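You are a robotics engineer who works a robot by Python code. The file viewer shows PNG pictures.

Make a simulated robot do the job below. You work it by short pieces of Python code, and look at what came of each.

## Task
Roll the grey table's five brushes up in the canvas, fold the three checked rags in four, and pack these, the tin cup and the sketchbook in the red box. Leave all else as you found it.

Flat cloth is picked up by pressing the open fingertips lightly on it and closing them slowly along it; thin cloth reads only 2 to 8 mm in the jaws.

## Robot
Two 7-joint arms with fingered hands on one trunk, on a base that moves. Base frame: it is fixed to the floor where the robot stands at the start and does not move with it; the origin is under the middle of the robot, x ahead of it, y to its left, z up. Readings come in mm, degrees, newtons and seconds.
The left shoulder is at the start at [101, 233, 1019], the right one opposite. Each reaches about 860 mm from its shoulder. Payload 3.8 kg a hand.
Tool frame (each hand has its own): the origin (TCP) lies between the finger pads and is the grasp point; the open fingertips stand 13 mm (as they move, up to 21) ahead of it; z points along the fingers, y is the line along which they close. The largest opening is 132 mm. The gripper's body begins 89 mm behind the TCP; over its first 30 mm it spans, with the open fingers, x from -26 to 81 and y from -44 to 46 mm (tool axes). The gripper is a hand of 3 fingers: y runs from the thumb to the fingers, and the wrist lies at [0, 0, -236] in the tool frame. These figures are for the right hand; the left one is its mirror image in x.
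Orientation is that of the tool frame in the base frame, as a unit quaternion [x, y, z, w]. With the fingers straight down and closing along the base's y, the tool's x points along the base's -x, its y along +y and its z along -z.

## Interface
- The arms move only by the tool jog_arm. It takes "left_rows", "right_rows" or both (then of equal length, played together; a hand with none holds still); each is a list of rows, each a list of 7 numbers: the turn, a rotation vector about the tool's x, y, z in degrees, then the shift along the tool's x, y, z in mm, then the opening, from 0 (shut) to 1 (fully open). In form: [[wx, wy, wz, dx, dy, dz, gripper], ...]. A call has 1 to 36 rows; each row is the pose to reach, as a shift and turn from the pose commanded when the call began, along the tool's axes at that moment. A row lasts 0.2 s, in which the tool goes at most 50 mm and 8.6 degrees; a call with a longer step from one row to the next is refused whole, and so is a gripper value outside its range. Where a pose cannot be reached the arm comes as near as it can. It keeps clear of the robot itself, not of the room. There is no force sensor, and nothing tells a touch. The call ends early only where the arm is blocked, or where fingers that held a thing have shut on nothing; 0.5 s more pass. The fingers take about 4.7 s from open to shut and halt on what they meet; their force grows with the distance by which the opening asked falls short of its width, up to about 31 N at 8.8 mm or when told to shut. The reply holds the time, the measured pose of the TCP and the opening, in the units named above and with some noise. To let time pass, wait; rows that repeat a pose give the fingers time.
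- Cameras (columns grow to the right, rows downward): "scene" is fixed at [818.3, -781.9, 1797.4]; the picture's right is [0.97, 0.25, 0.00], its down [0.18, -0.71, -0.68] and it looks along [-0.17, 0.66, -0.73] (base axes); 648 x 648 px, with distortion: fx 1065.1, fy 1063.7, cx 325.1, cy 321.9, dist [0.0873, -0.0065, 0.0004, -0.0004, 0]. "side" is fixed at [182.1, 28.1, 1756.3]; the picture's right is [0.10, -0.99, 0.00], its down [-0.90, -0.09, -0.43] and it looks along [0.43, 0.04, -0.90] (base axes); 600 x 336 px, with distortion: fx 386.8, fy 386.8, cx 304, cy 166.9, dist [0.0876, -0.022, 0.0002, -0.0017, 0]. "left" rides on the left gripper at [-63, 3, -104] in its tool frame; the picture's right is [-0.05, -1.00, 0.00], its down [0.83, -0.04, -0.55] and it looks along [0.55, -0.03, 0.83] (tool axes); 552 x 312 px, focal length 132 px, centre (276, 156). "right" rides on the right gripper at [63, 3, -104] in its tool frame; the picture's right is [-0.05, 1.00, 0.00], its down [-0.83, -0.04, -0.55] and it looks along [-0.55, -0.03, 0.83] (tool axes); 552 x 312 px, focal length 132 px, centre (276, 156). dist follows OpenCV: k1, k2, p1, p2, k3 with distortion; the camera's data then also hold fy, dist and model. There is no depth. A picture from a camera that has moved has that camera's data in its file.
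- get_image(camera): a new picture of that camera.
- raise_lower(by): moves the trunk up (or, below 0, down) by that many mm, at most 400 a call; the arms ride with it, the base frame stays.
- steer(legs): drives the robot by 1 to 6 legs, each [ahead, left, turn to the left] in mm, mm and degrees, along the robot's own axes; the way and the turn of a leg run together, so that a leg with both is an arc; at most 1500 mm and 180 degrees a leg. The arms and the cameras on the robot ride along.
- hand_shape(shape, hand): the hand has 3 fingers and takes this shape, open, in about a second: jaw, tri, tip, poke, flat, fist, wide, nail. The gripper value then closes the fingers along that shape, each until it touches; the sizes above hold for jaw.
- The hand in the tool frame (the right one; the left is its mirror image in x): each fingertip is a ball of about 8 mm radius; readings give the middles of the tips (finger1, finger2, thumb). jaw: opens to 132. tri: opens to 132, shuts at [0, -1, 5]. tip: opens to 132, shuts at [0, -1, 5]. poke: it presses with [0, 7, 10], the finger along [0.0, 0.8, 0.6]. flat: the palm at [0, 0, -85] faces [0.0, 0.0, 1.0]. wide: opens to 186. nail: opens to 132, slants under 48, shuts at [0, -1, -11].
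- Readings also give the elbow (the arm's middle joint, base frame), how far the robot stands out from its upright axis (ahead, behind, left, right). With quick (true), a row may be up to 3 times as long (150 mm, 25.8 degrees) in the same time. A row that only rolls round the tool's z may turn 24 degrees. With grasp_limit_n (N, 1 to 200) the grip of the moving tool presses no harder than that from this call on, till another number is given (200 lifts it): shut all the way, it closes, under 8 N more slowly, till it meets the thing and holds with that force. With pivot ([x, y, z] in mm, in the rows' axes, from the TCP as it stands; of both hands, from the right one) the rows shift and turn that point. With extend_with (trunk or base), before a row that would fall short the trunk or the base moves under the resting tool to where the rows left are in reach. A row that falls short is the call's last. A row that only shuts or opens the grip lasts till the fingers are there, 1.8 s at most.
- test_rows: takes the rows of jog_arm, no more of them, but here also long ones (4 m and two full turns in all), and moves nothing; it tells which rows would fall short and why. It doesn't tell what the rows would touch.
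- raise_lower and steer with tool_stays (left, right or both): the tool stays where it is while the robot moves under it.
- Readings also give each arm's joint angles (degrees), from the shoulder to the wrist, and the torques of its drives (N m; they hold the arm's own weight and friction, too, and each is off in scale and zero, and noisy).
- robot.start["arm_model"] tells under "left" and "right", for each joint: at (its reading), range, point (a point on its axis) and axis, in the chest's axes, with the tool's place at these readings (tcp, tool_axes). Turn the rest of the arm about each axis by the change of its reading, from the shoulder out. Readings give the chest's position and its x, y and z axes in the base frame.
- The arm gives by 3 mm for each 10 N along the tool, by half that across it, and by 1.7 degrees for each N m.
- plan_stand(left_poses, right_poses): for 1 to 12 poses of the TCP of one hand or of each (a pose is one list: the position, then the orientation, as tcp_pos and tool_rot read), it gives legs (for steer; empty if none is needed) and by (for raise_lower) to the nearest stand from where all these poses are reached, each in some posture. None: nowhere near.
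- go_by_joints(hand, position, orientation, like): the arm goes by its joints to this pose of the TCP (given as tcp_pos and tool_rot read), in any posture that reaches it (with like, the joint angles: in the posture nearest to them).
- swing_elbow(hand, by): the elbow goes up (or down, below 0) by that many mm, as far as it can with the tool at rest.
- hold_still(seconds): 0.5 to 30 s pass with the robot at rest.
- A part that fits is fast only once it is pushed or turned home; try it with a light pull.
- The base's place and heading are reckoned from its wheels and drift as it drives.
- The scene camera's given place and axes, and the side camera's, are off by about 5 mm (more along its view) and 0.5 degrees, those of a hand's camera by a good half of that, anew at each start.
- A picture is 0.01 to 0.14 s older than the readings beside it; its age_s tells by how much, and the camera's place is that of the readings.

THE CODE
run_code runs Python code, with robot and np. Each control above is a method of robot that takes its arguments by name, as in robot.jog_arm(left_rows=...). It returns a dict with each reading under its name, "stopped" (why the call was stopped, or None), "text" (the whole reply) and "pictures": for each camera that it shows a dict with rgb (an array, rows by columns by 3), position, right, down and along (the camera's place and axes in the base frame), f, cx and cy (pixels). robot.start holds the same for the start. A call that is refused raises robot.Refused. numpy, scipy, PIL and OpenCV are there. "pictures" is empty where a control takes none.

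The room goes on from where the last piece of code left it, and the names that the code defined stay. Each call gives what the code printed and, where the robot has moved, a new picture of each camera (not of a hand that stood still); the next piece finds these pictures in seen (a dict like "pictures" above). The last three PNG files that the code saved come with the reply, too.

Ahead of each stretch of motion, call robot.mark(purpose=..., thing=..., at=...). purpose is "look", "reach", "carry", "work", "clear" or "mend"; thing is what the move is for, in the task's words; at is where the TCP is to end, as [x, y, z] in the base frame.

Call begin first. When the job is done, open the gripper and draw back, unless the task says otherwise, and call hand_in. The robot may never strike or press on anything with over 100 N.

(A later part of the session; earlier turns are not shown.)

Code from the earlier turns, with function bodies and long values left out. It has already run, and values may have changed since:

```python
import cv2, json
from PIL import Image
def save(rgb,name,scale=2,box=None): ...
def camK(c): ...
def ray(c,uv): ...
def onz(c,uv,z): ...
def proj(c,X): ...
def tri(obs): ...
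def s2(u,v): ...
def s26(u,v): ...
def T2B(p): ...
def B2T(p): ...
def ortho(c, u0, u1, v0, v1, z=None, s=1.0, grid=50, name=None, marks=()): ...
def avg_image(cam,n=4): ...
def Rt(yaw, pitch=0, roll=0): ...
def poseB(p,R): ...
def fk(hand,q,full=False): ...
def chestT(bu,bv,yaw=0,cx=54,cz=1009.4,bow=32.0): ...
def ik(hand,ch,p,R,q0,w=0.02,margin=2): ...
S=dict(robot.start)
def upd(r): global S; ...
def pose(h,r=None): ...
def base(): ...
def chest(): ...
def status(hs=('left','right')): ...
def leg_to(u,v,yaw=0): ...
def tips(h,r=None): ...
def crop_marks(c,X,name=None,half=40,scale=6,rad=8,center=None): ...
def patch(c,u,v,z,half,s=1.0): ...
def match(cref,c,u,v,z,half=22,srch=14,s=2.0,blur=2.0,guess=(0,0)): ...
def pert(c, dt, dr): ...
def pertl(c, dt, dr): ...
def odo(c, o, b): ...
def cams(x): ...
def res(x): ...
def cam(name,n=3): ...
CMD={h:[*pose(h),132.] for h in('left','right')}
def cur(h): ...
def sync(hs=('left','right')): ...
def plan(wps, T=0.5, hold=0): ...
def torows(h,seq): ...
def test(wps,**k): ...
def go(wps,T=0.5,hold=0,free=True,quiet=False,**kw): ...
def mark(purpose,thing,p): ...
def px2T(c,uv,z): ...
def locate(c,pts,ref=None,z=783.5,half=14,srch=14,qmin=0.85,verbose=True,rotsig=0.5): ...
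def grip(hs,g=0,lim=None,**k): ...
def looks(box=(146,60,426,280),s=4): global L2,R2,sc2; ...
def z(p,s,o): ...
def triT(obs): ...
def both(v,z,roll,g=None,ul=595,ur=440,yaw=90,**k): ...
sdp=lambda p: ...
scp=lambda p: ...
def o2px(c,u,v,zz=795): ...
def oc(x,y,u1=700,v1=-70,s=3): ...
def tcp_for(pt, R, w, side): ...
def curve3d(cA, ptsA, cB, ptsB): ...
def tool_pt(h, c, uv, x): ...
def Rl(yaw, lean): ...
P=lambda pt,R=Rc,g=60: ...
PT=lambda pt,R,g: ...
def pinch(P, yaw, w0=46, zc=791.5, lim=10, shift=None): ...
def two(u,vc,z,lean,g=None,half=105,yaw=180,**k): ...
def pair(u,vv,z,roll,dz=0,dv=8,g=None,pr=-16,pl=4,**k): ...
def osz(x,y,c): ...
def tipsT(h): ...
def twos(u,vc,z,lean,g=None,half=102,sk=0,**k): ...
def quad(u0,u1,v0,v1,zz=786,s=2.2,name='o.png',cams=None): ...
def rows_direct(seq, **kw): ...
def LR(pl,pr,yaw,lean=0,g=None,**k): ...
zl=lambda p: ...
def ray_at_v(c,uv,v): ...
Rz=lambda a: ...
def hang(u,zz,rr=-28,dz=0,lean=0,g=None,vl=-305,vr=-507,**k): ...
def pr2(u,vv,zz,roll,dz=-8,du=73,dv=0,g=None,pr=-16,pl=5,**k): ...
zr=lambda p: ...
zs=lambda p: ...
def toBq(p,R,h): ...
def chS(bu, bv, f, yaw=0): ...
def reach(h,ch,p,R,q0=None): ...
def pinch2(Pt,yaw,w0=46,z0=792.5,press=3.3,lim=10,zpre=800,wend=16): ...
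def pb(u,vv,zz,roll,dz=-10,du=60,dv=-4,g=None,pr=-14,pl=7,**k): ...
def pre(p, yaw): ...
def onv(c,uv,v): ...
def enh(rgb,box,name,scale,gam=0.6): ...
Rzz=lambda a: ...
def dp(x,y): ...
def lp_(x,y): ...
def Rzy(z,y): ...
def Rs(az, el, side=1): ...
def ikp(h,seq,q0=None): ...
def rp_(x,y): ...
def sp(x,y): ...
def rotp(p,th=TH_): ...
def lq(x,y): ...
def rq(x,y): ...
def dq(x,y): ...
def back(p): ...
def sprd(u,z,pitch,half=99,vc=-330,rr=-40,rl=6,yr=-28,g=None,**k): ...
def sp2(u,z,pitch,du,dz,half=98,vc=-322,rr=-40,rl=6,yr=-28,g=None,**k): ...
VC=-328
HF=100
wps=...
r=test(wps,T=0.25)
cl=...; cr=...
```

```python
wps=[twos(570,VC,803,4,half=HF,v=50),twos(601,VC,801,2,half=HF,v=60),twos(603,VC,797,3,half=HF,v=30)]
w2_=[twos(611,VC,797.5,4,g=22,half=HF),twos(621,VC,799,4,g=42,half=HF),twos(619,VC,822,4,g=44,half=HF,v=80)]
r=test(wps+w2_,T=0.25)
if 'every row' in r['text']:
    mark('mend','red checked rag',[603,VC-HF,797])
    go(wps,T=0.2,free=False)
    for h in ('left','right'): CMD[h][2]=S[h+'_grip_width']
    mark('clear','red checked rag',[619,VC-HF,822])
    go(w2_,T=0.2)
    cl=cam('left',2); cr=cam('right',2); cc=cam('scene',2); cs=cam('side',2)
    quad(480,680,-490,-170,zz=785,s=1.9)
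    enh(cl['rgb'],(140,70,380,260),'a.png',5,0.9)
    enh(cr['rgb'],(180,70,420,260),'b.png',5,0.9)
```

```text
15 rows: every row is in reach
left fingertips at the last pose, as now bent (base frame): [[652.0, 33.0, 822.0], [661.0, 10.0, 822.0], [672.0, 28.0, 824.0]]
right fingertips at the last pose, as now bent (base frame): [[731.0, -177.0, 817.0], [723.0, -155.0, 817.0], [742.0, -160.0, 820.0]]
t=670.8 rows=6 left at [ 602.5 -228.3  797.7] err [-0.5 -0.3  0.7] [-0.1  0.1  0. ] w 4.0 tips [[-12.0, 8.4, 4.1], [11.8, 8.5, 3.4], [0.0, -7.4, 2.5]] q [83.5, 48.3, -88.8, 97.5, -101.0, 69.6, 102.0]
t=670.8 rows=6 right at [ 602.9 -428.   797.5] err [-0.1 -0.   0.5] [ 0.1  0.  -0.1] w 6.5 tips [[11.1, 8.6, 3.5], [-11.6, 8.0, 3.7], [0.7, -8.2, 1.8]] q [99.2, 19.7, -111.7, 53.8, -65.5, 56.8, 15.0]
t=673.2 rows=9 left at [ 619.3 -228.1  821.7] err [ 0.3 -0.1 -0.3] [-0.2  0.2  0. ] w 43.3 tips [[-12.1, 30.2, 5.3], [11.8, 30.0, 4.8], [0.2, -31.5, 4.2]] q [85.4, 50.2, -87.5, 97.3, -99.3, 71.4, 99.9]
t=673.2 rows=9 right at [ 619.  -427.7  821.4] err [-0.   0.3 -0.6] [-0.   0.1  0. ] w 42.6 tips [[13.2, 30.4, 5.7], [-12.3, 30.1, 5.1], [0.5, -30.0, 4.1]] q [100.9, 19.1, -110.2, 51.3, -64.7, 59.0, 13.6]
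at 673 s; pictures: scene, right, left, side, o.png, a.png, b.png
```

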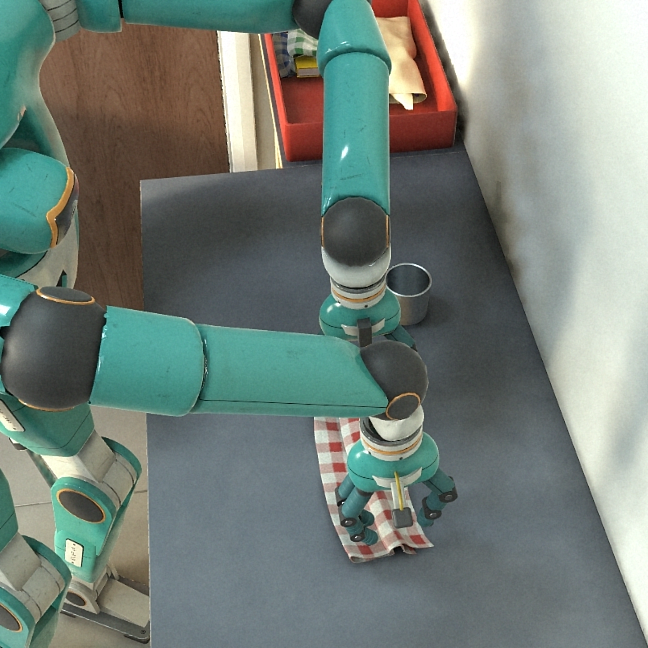

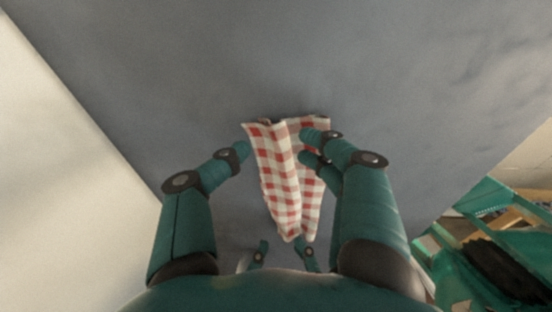

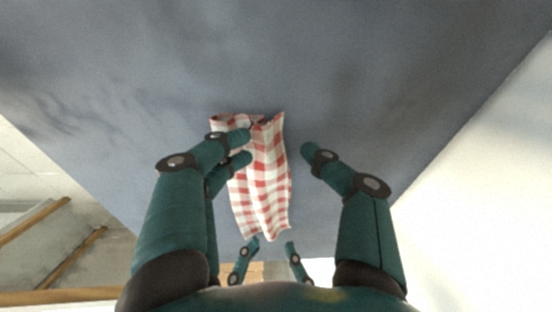

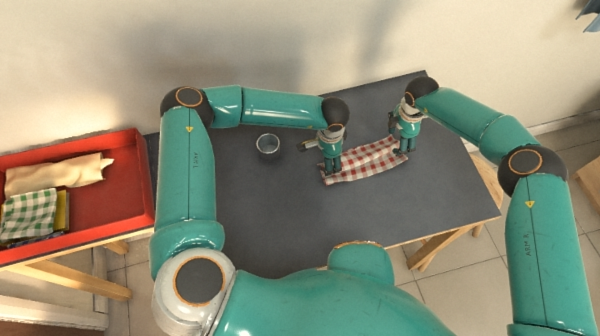

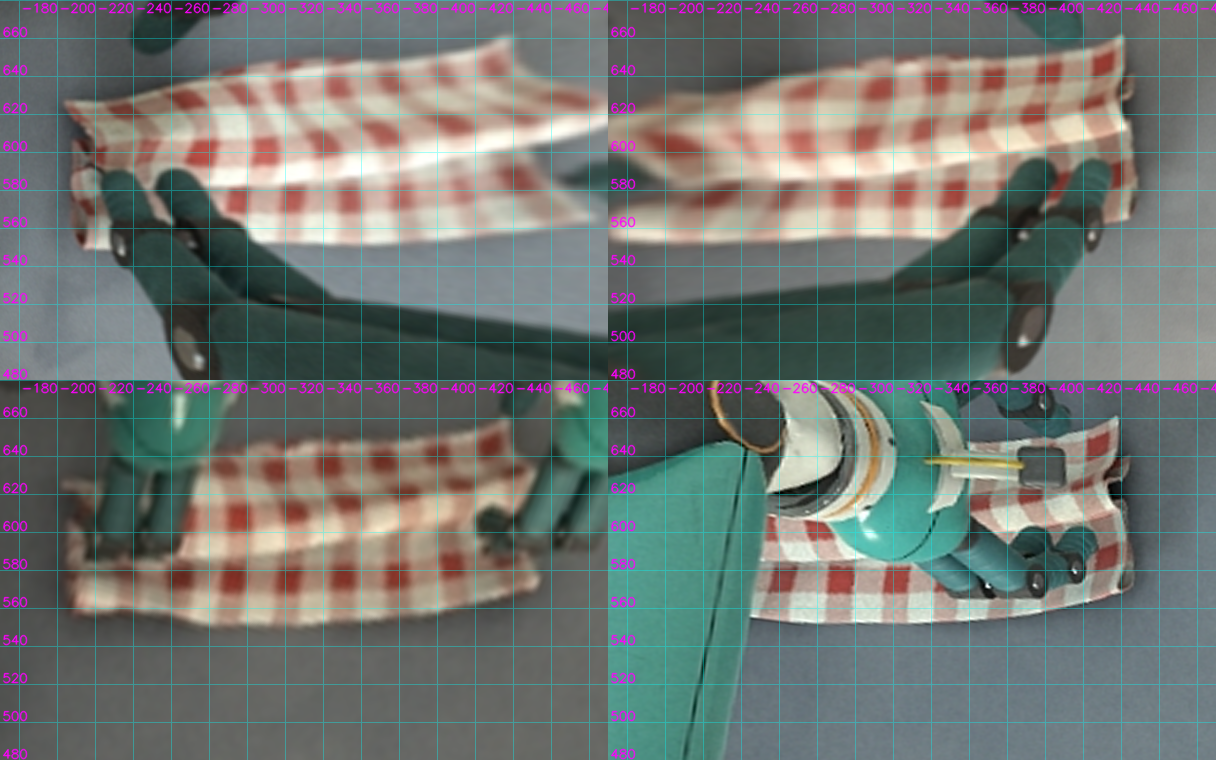

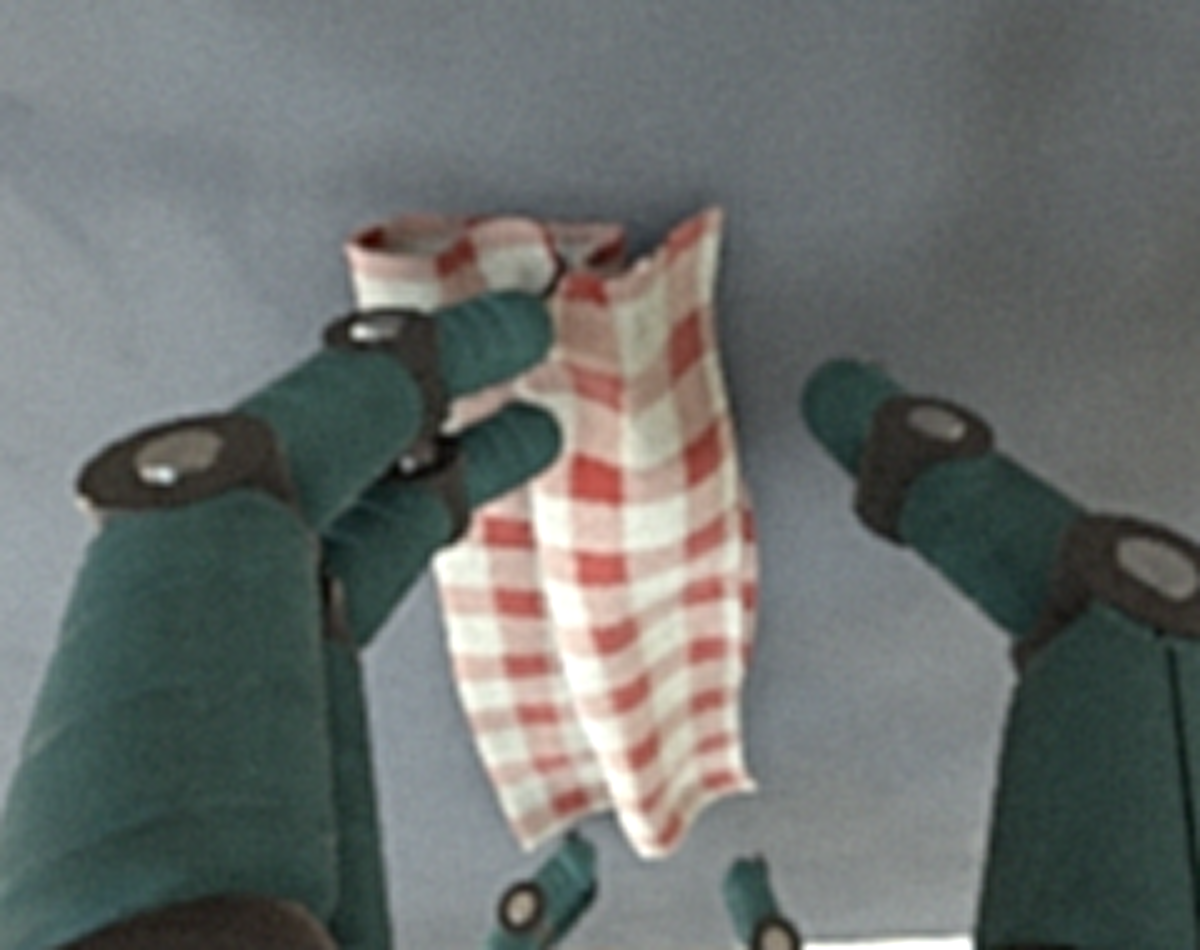

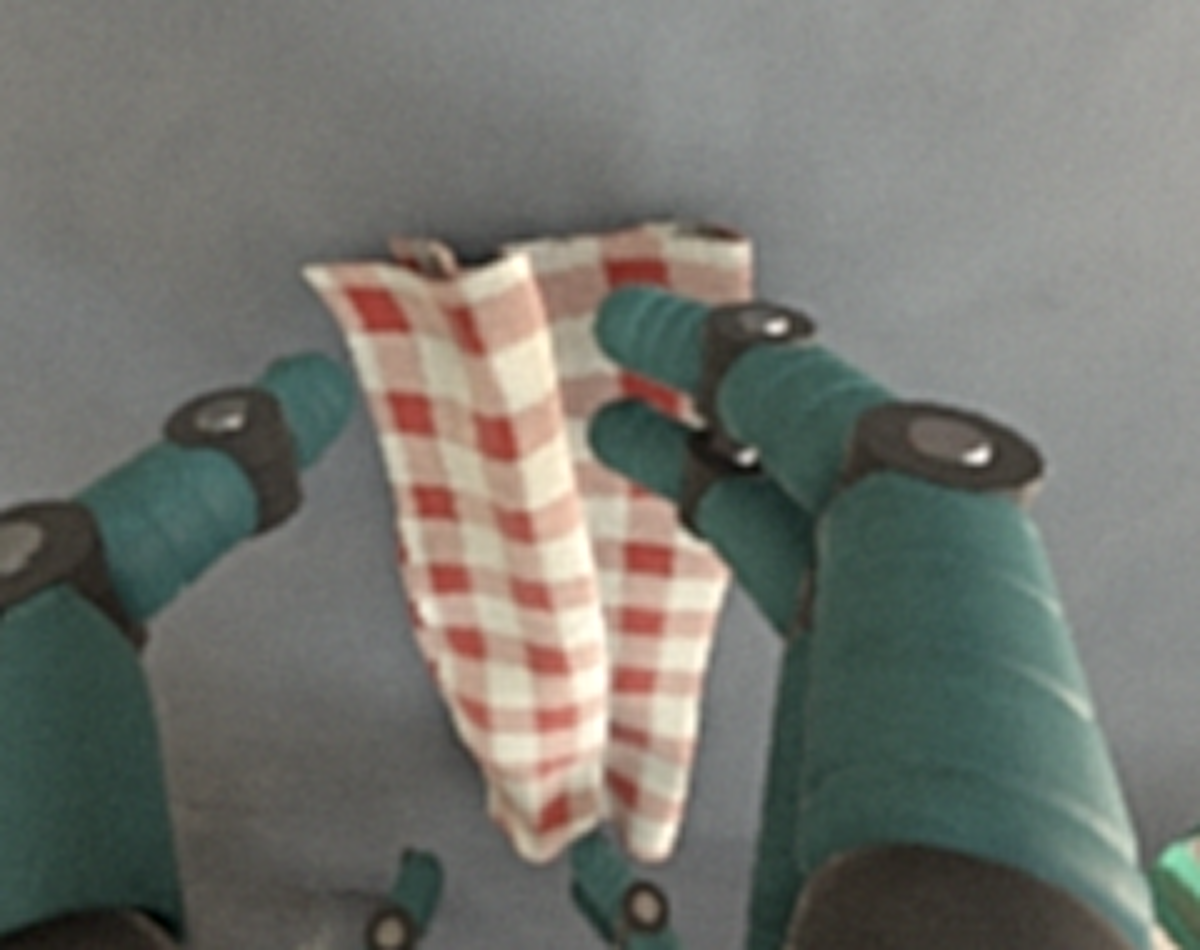

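```python
def st2(uL,uR,z,wl,wr,**k): return {'left':([uL,-264,z],Rl(183,-0.5),wl),'right':([uR,-405,z],Rl(183,-0.5),wr),**k}
wps=[st2(598,606.5,824,46,47,v=110),st2(598,606.5,801,46,47,v=90),st2(598,606.5,793.6,46,47,t=0.3)]
w2_=[st2(581,593,793.6,84,77,gv=24)]
r=test(wps+w2_,T=0.2)
if 'every row' in r['text']:
    mark('mend','red checked rag',[593,-405,794])
    go(wps,T=0.25,free=False)
    go(w2_,T=0.1,free=False)
    cl=cam('left',2); cr=cam('right',2); cc=cam('scene',2); cs=cam('side',2)
    quad(480,680,-490,-170,zz=785,s=1.9)
    enh(cl['rgb'],(140,50,400,260),'a.png',4.5,0.9)
    enh(cr['rgb'],(160,50,420,260),'b.png',4.5,0.9)
```

```text
14 rows: every row is in reach
left fingertips at the last pose, as now bent (base frame): [[610.0, -25.0, 794.0], [620.0, -47.0, 794.0], [670.0, -10.0, 794.0]]
right fingertips at the last pose, as now bent (base frame): [[680.0, -175.0, 788.0], [669.0, -153.0, 789.0], [730.0, -138.0, 789.0]]
t=674.8 rows=6 left at [ 598.1 -264.8  795.4] err [ 0.1 -0.8  1.8] [-0.  -0.2 -0.1] w 45.4 tips [[-11.3, 30.7, 4.9], [11.8, 30.0, 4.8], [-0.2, -31.5, 3.9]] q [84.5, 42.2, -87.8, 88.6, -96.0, 70.0, 100.7]
t=674.8 rows=6 right at [ 606.6 -405.4  793.9] err [ 0.1 -0.4  0.3] [ 0.2  0.  -0.1] w 45.2 tips [[11.7, 31.4, 5.2], [-11.6, 30.9, 4.3], [0.1, -31.5, 3.8]] q [98.2, 14.0, -110.2, 46.1, -64.1, 62.7, 10.3]
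t=677.1 rows=9 left at [ 581.6 -264.3  794.3] err [ 0.6 -0.3  0.7] [ 0.1 -0.3 -0.3] w 84.7 tips [[-12.0, 49.8, 5.3], [11.4, 49.5, 4.8], [-0.1, -53.9, 4.4]] q [84.5, 42.1, -88.1, 91.8, -97.3, 70.1, 104.1]
t=677.1 rows=9 right at [ 593.8 -405.7  794.1] err [ 0.8 -0.7  0.5] [ 0.1 -0.  -0.1] w 76.4 tips [[12.8, 46.3, 4.7], [-11.8, 46.1, 5.3], [-0.5, -47.4, 2.9]] q [99.4, 17.3, -111.1, 53.3, -65.2, 60.4, 13.9]
at 677 s; pictures: scene, right, left, side, o.png, a.png, b.png
```

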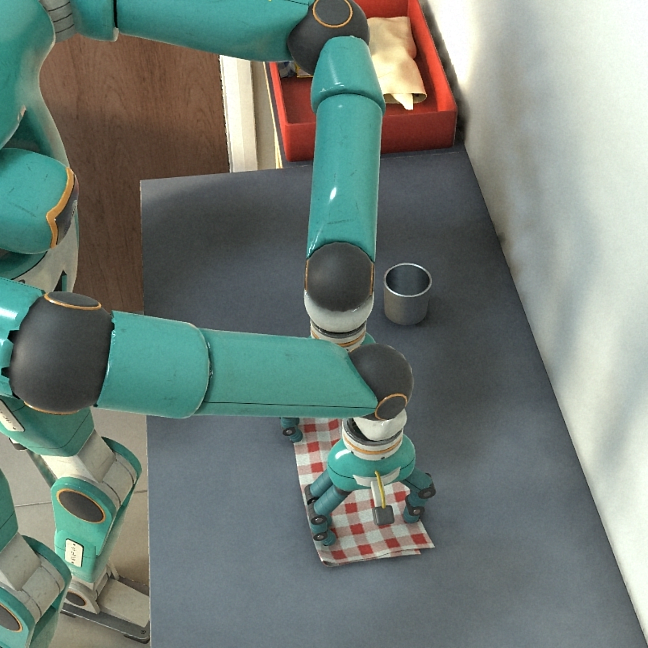

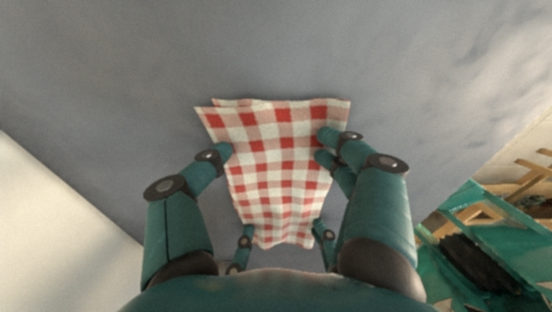

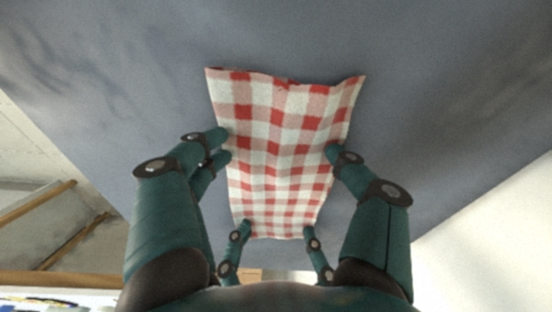

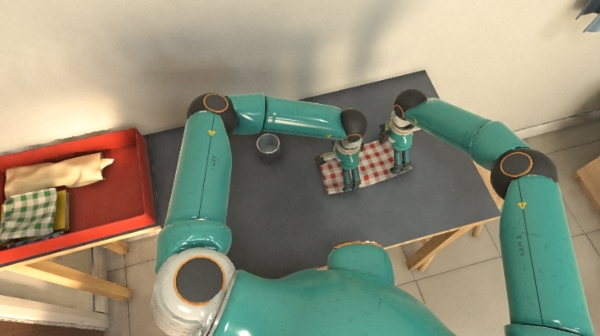

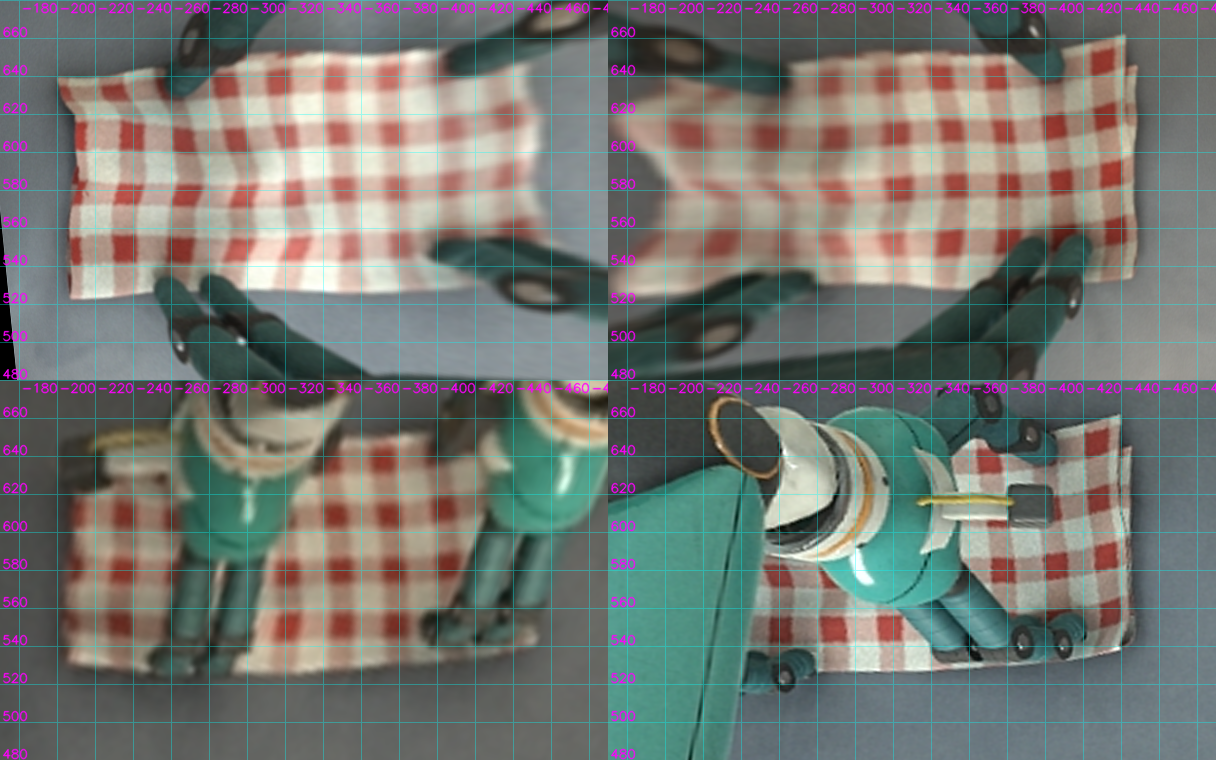

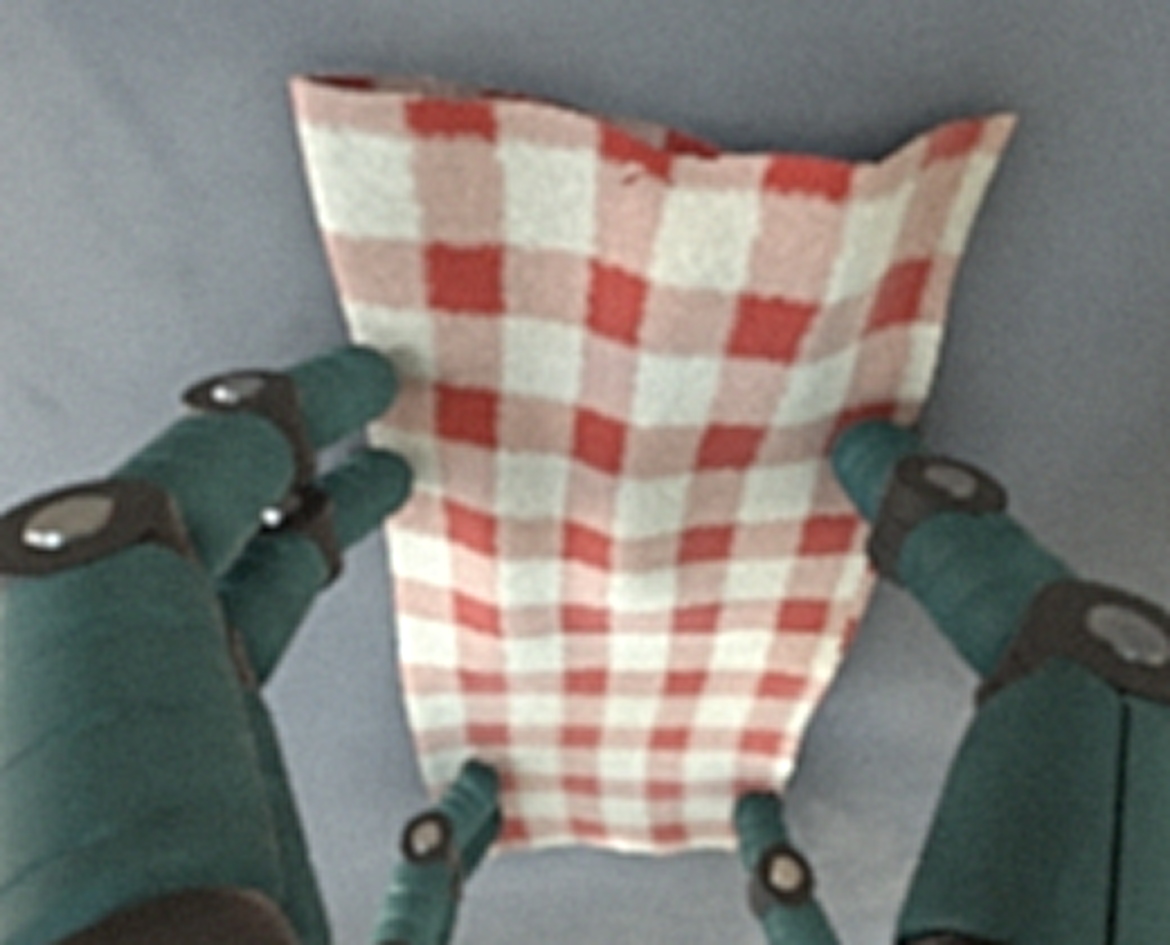

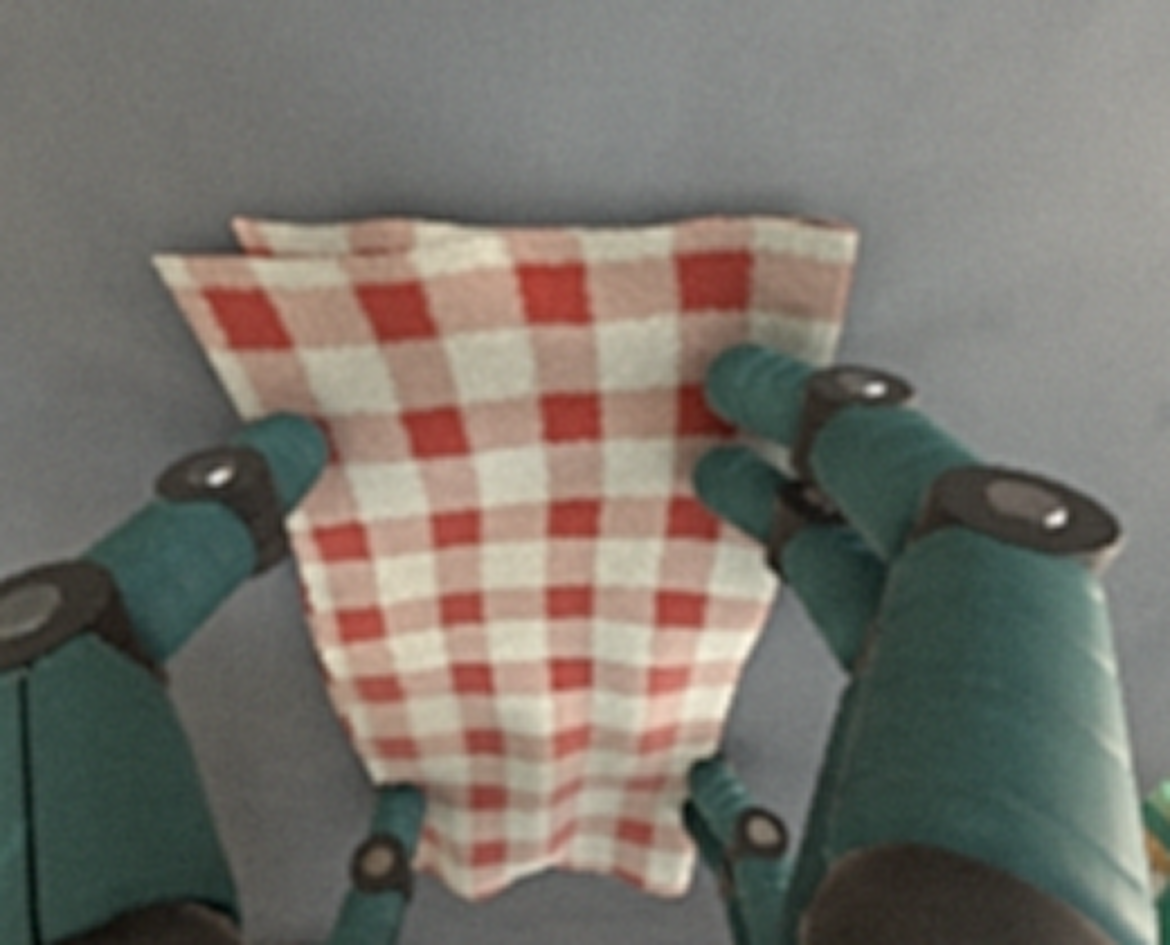

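```python
wps=[{'left':([582,-264,815],Rl(182,0),82),'right':([593,-405,815],Rl(182,0),75),'v':90},
     {'left':([625,-225,868],Rt(138,3,0),62),'right':([570,-370,845],Rt(138,-2,0),60)},
     {'left':([665,-215,885],Rt(93,5,0),42),'right':([551,-320,818],Rl(92,-1.5),46)}]
r=test(wps,T=0.4)
if 'every row' in r['text']:
    mark('reach','red checked rag',[551,-320,793])
    go(wps,T=0.4)
    cl=cam('left',3); cr=cam('right',2); cc=cam('scene',2); cs=cam('side',2)
    quad(490,690,-480,-170,zz=786,s=1.9)
    ortho(cr,500,680,-470,-180,z=786,s=4,grid=20,marks=list(tipsT('right')),name='b.png')
    enh(cl['rgb'],(200,70,440,250),'a.png',5,0.9)
```

```text
14 rows: every row is in reach
left fingertips at the last pose, as now bent (base frame): [[691.0, 104.0, 884.0], [669.0, 94.0, 886.0], [724.0, 5.0, 886.0]]
right fingertips at the last pose, as now bent (base frame): [[601.0, -51.0, 814.0], [623.0, -41.0, 814.0], [651.0, -132.0, 813.0]]
t=680.4 rows=14 left at [ 664.6 -215.2  885.3] err [-0.4 -0.2  0.3] [ 0.1 -0.3 -0.3] w 42.8 tips [[-12.2, 28.8, 4.5], [11.9, 29.0, 4.7], [-0.4, -30.1, 3.8]] q [87.5, 54.1, -80.3, 86.1, -83.9, 79.4, -5.3]
t=680.4 rows=14 right at [ 551.3 -320.   817.9] err [ 0.3  0.  -0.1] [-0.1  0.1 -0.3] w 46.2 tips [[12.6, 31.8, 5.1], [-11.9, 31.0, 5.6], [0.2, -31.5, 4.0]] q [114.8, 14.9, -124.6, 75.6, -53.2, 45.5, 118.5]
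at 680 s; pictures: scene, right, left, side, o.png, b.png, a.png
```

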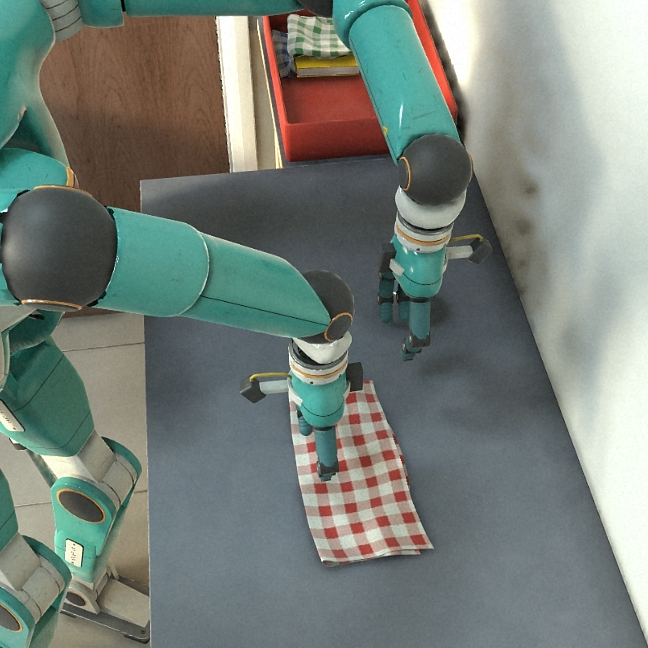

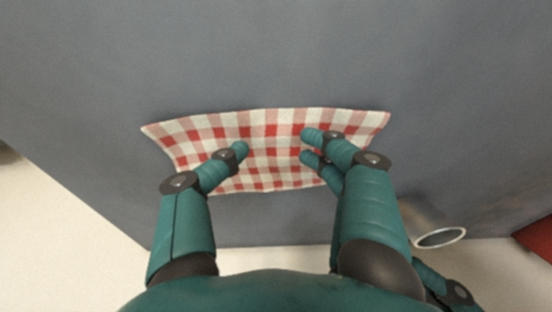

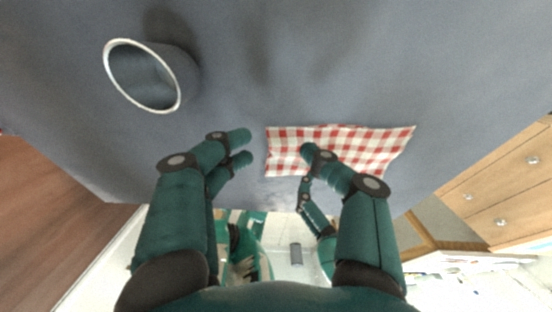

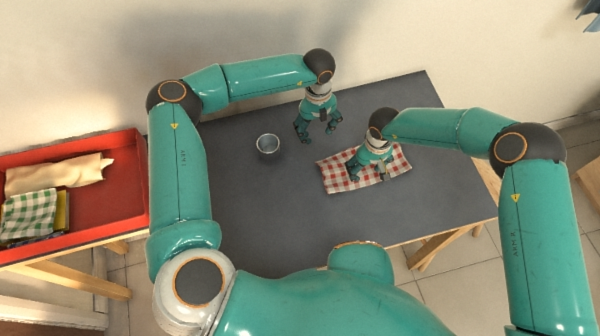

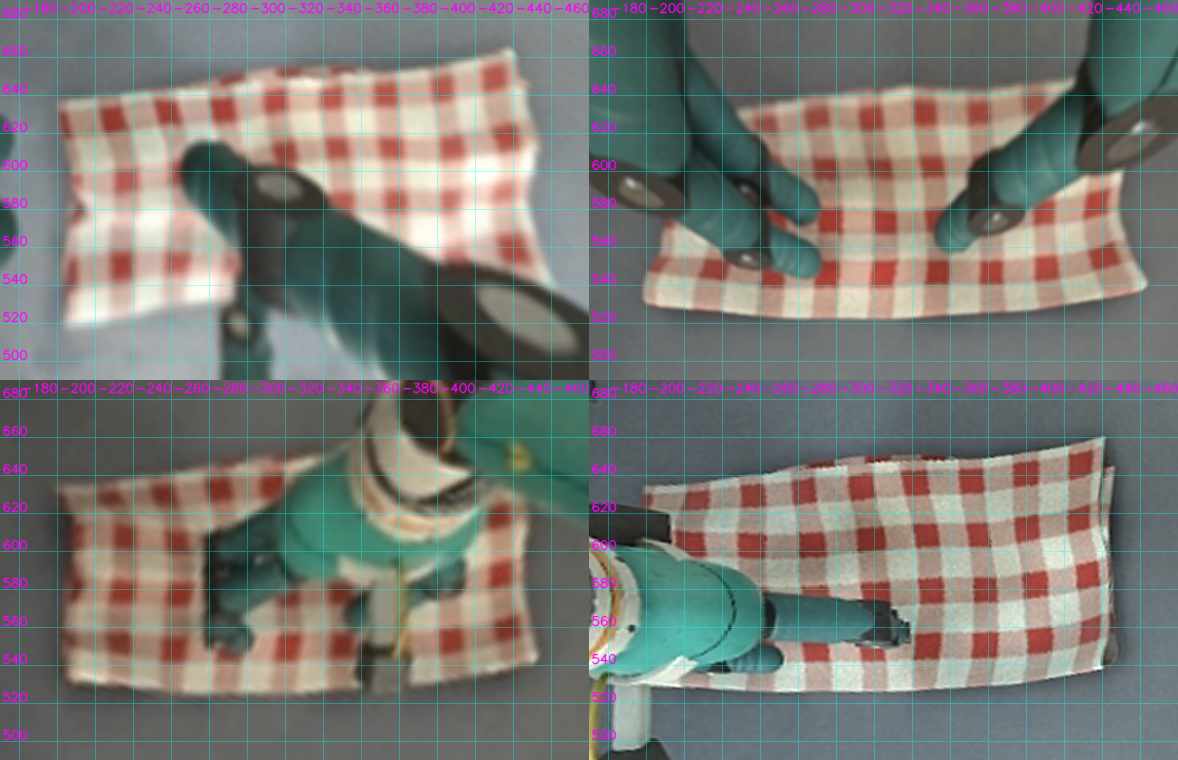

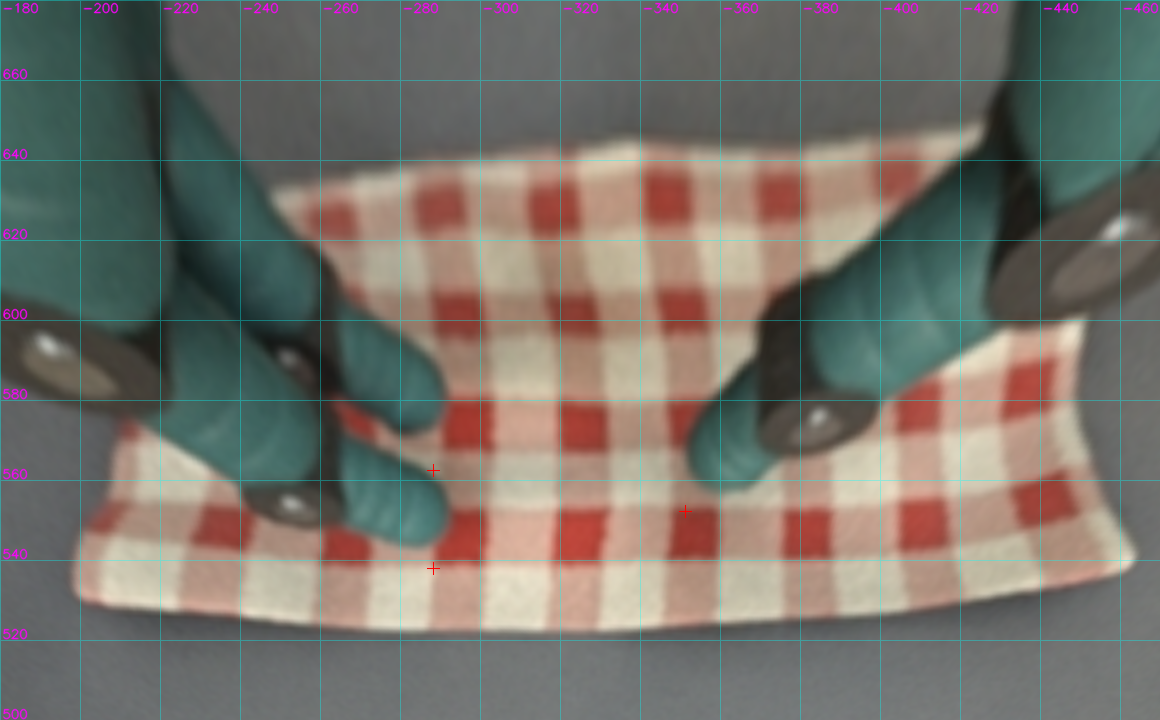

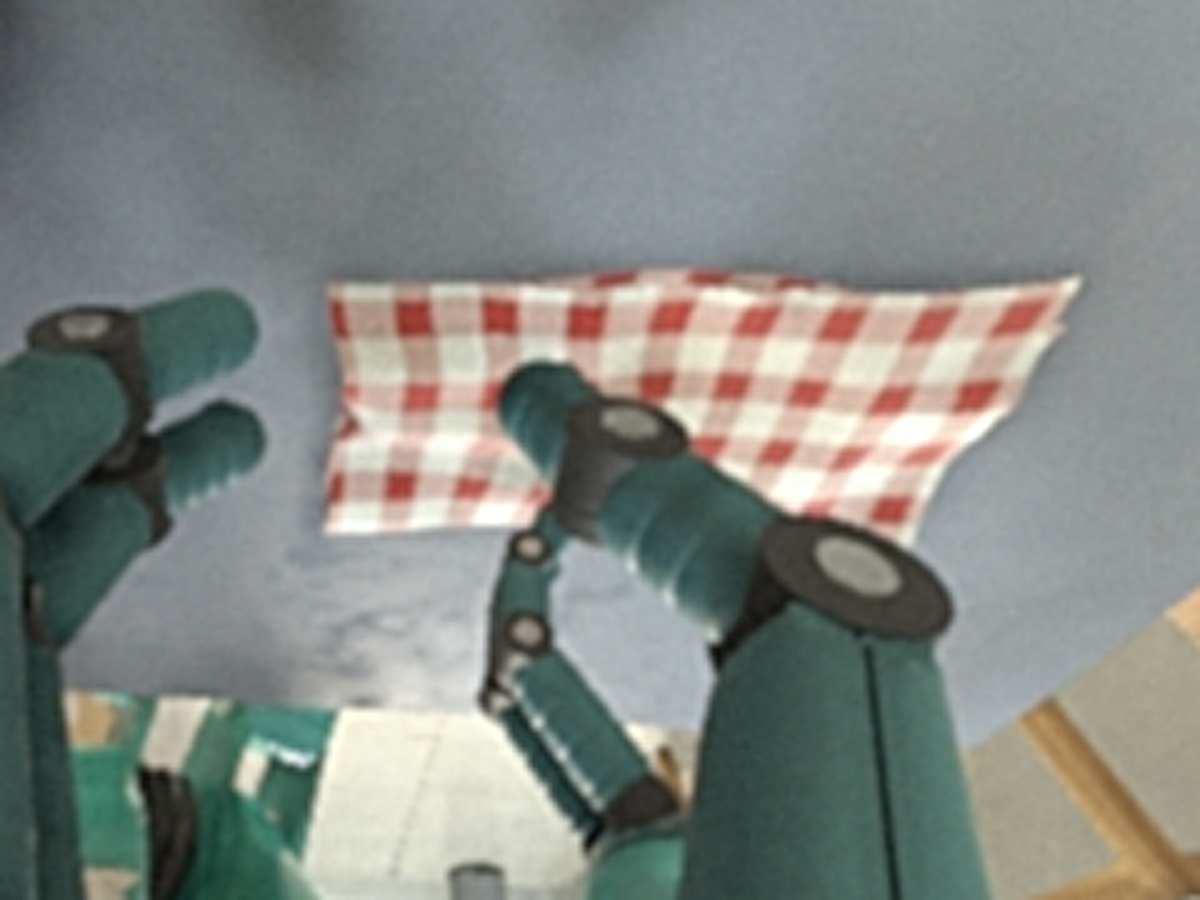

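```python
mark('work','red checked rag',[549,-330,792])
PR=(549,-330)
go([{'right':([*PR,802],Rl(92,-1.5),46),'v':70},{'right':([*PR,792],Rl(92,-1.5),46),'t':0.35}],T=0.2,free=False)
go([{'right':([*PR,791.2],Rl(92,-3.5),17),'gv':22}],T=0.0,free=False)
grip('right',0,12)
wps=[{'right':([549,-330,797],Rt(92,-6,-2),None),'left':([655,-280,860],Rt(93,5,0),42),'t':0.4},{'right':([549,-330,801],Rt(92,-18,0),None),'left':([624,-325,826],Rt(93,4,-1.5),42),'v':110}]
r=test(wps,T=0.35)
if 'every row' in r['text']:
    go(wps,T=0.35)
    cl=cam('left',3); cr=cam('right',2); cc=cam('scene',2); cs=cam('side',2)
    quad(490,690,-480,-170,zz=786,s=1.9)
    ortho(cl,540,680,-450,-200,z=786,s=4.5,grid=20,marks=list(tipsT('left')),name='b.png')
    enh(cr['rgb'],(140,50,420,250),'a.png',4.5,0.9)
```

```text
t=681.7 rows=4 right at [ 549.7 -330.4  793. ] err [ 0.7 -0.4  1. ] [-0.2 -0.  -0.3] w 46.4 tips [[12.6, 31.8, 5.1], [-11.9, 31.0, 5.6], [-0.4, -31.2, 4.2]] q [111.7, 14.3, -125.9, 73.7, -54.3, 44.0, 117.5]
t=683.6 rows=7 right at [ 549.5 -329.7  792. ] err [0.5 0.3 0.8] [-0.2 -0.   0.1] w 12.5 tips [[11.5, 10.6, 3.6], [-11.6, 10.5, 4.3], [0.2, -10.1, 2.3]] q [110.5, 15.5, -124.7, 73.3, -53.6, 44.1, 115.2]
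t=684.2 rows=1 right at [ 549.7 -330.   792.1] err [0.7 0.  0.9] [-0.2 -0.   0.1] w 9.1 tips [[12.6, 8.7, 2.3], [-12.7, 8.5, 3.1], [0.3, -8.8, 1.4]] q [110.5, 15.5, -124.7, 73.3, -53.7, 44.1, 115.2]
7 rows: every row is in reach
left fingertips at the last pose, as now bent (base frame): [[703.0, -32.0, 826.0], [681.0, -42.0, 828.0], [717.0, -91.0, 826.0]]
right fingertips at the last pose, as now bent (base frame): [[620.0, -94.0, 794.0], [641.0, -86.0, 802.0], [637.0, -106.0, 799.0]]
t=686.4 rows=7 left at [ 623.5 -325.5  825.7] err [-0.5 -0.5 -0.3] [0.1 0.1 0. ] w 42.8 tips [[-12.2, 28.8, 4.5], [11.9, 29.0, 4.7], [-0.4, -30.1, 3.8]] q [88.6, 31.3, -84.2, 65.9, -86.4, 77.0, -2.6]
t=686.4 rows=7 right at [ 549.  -329.8  800.8] err [-0.   0.2 -0.2] [0.  0.3 0.1] w 5.3 tips [[12.0, 7.6, 3.4], [-12.5, 8.1, 3.8], [0.5, -8.8, 3.4]] q [127.6, 6.0, -146.7, 93.8, -82.2, 6.8, 161.6]
at 687 s; pictures: scene, right, left, side, o.png, b.png, a.png
```

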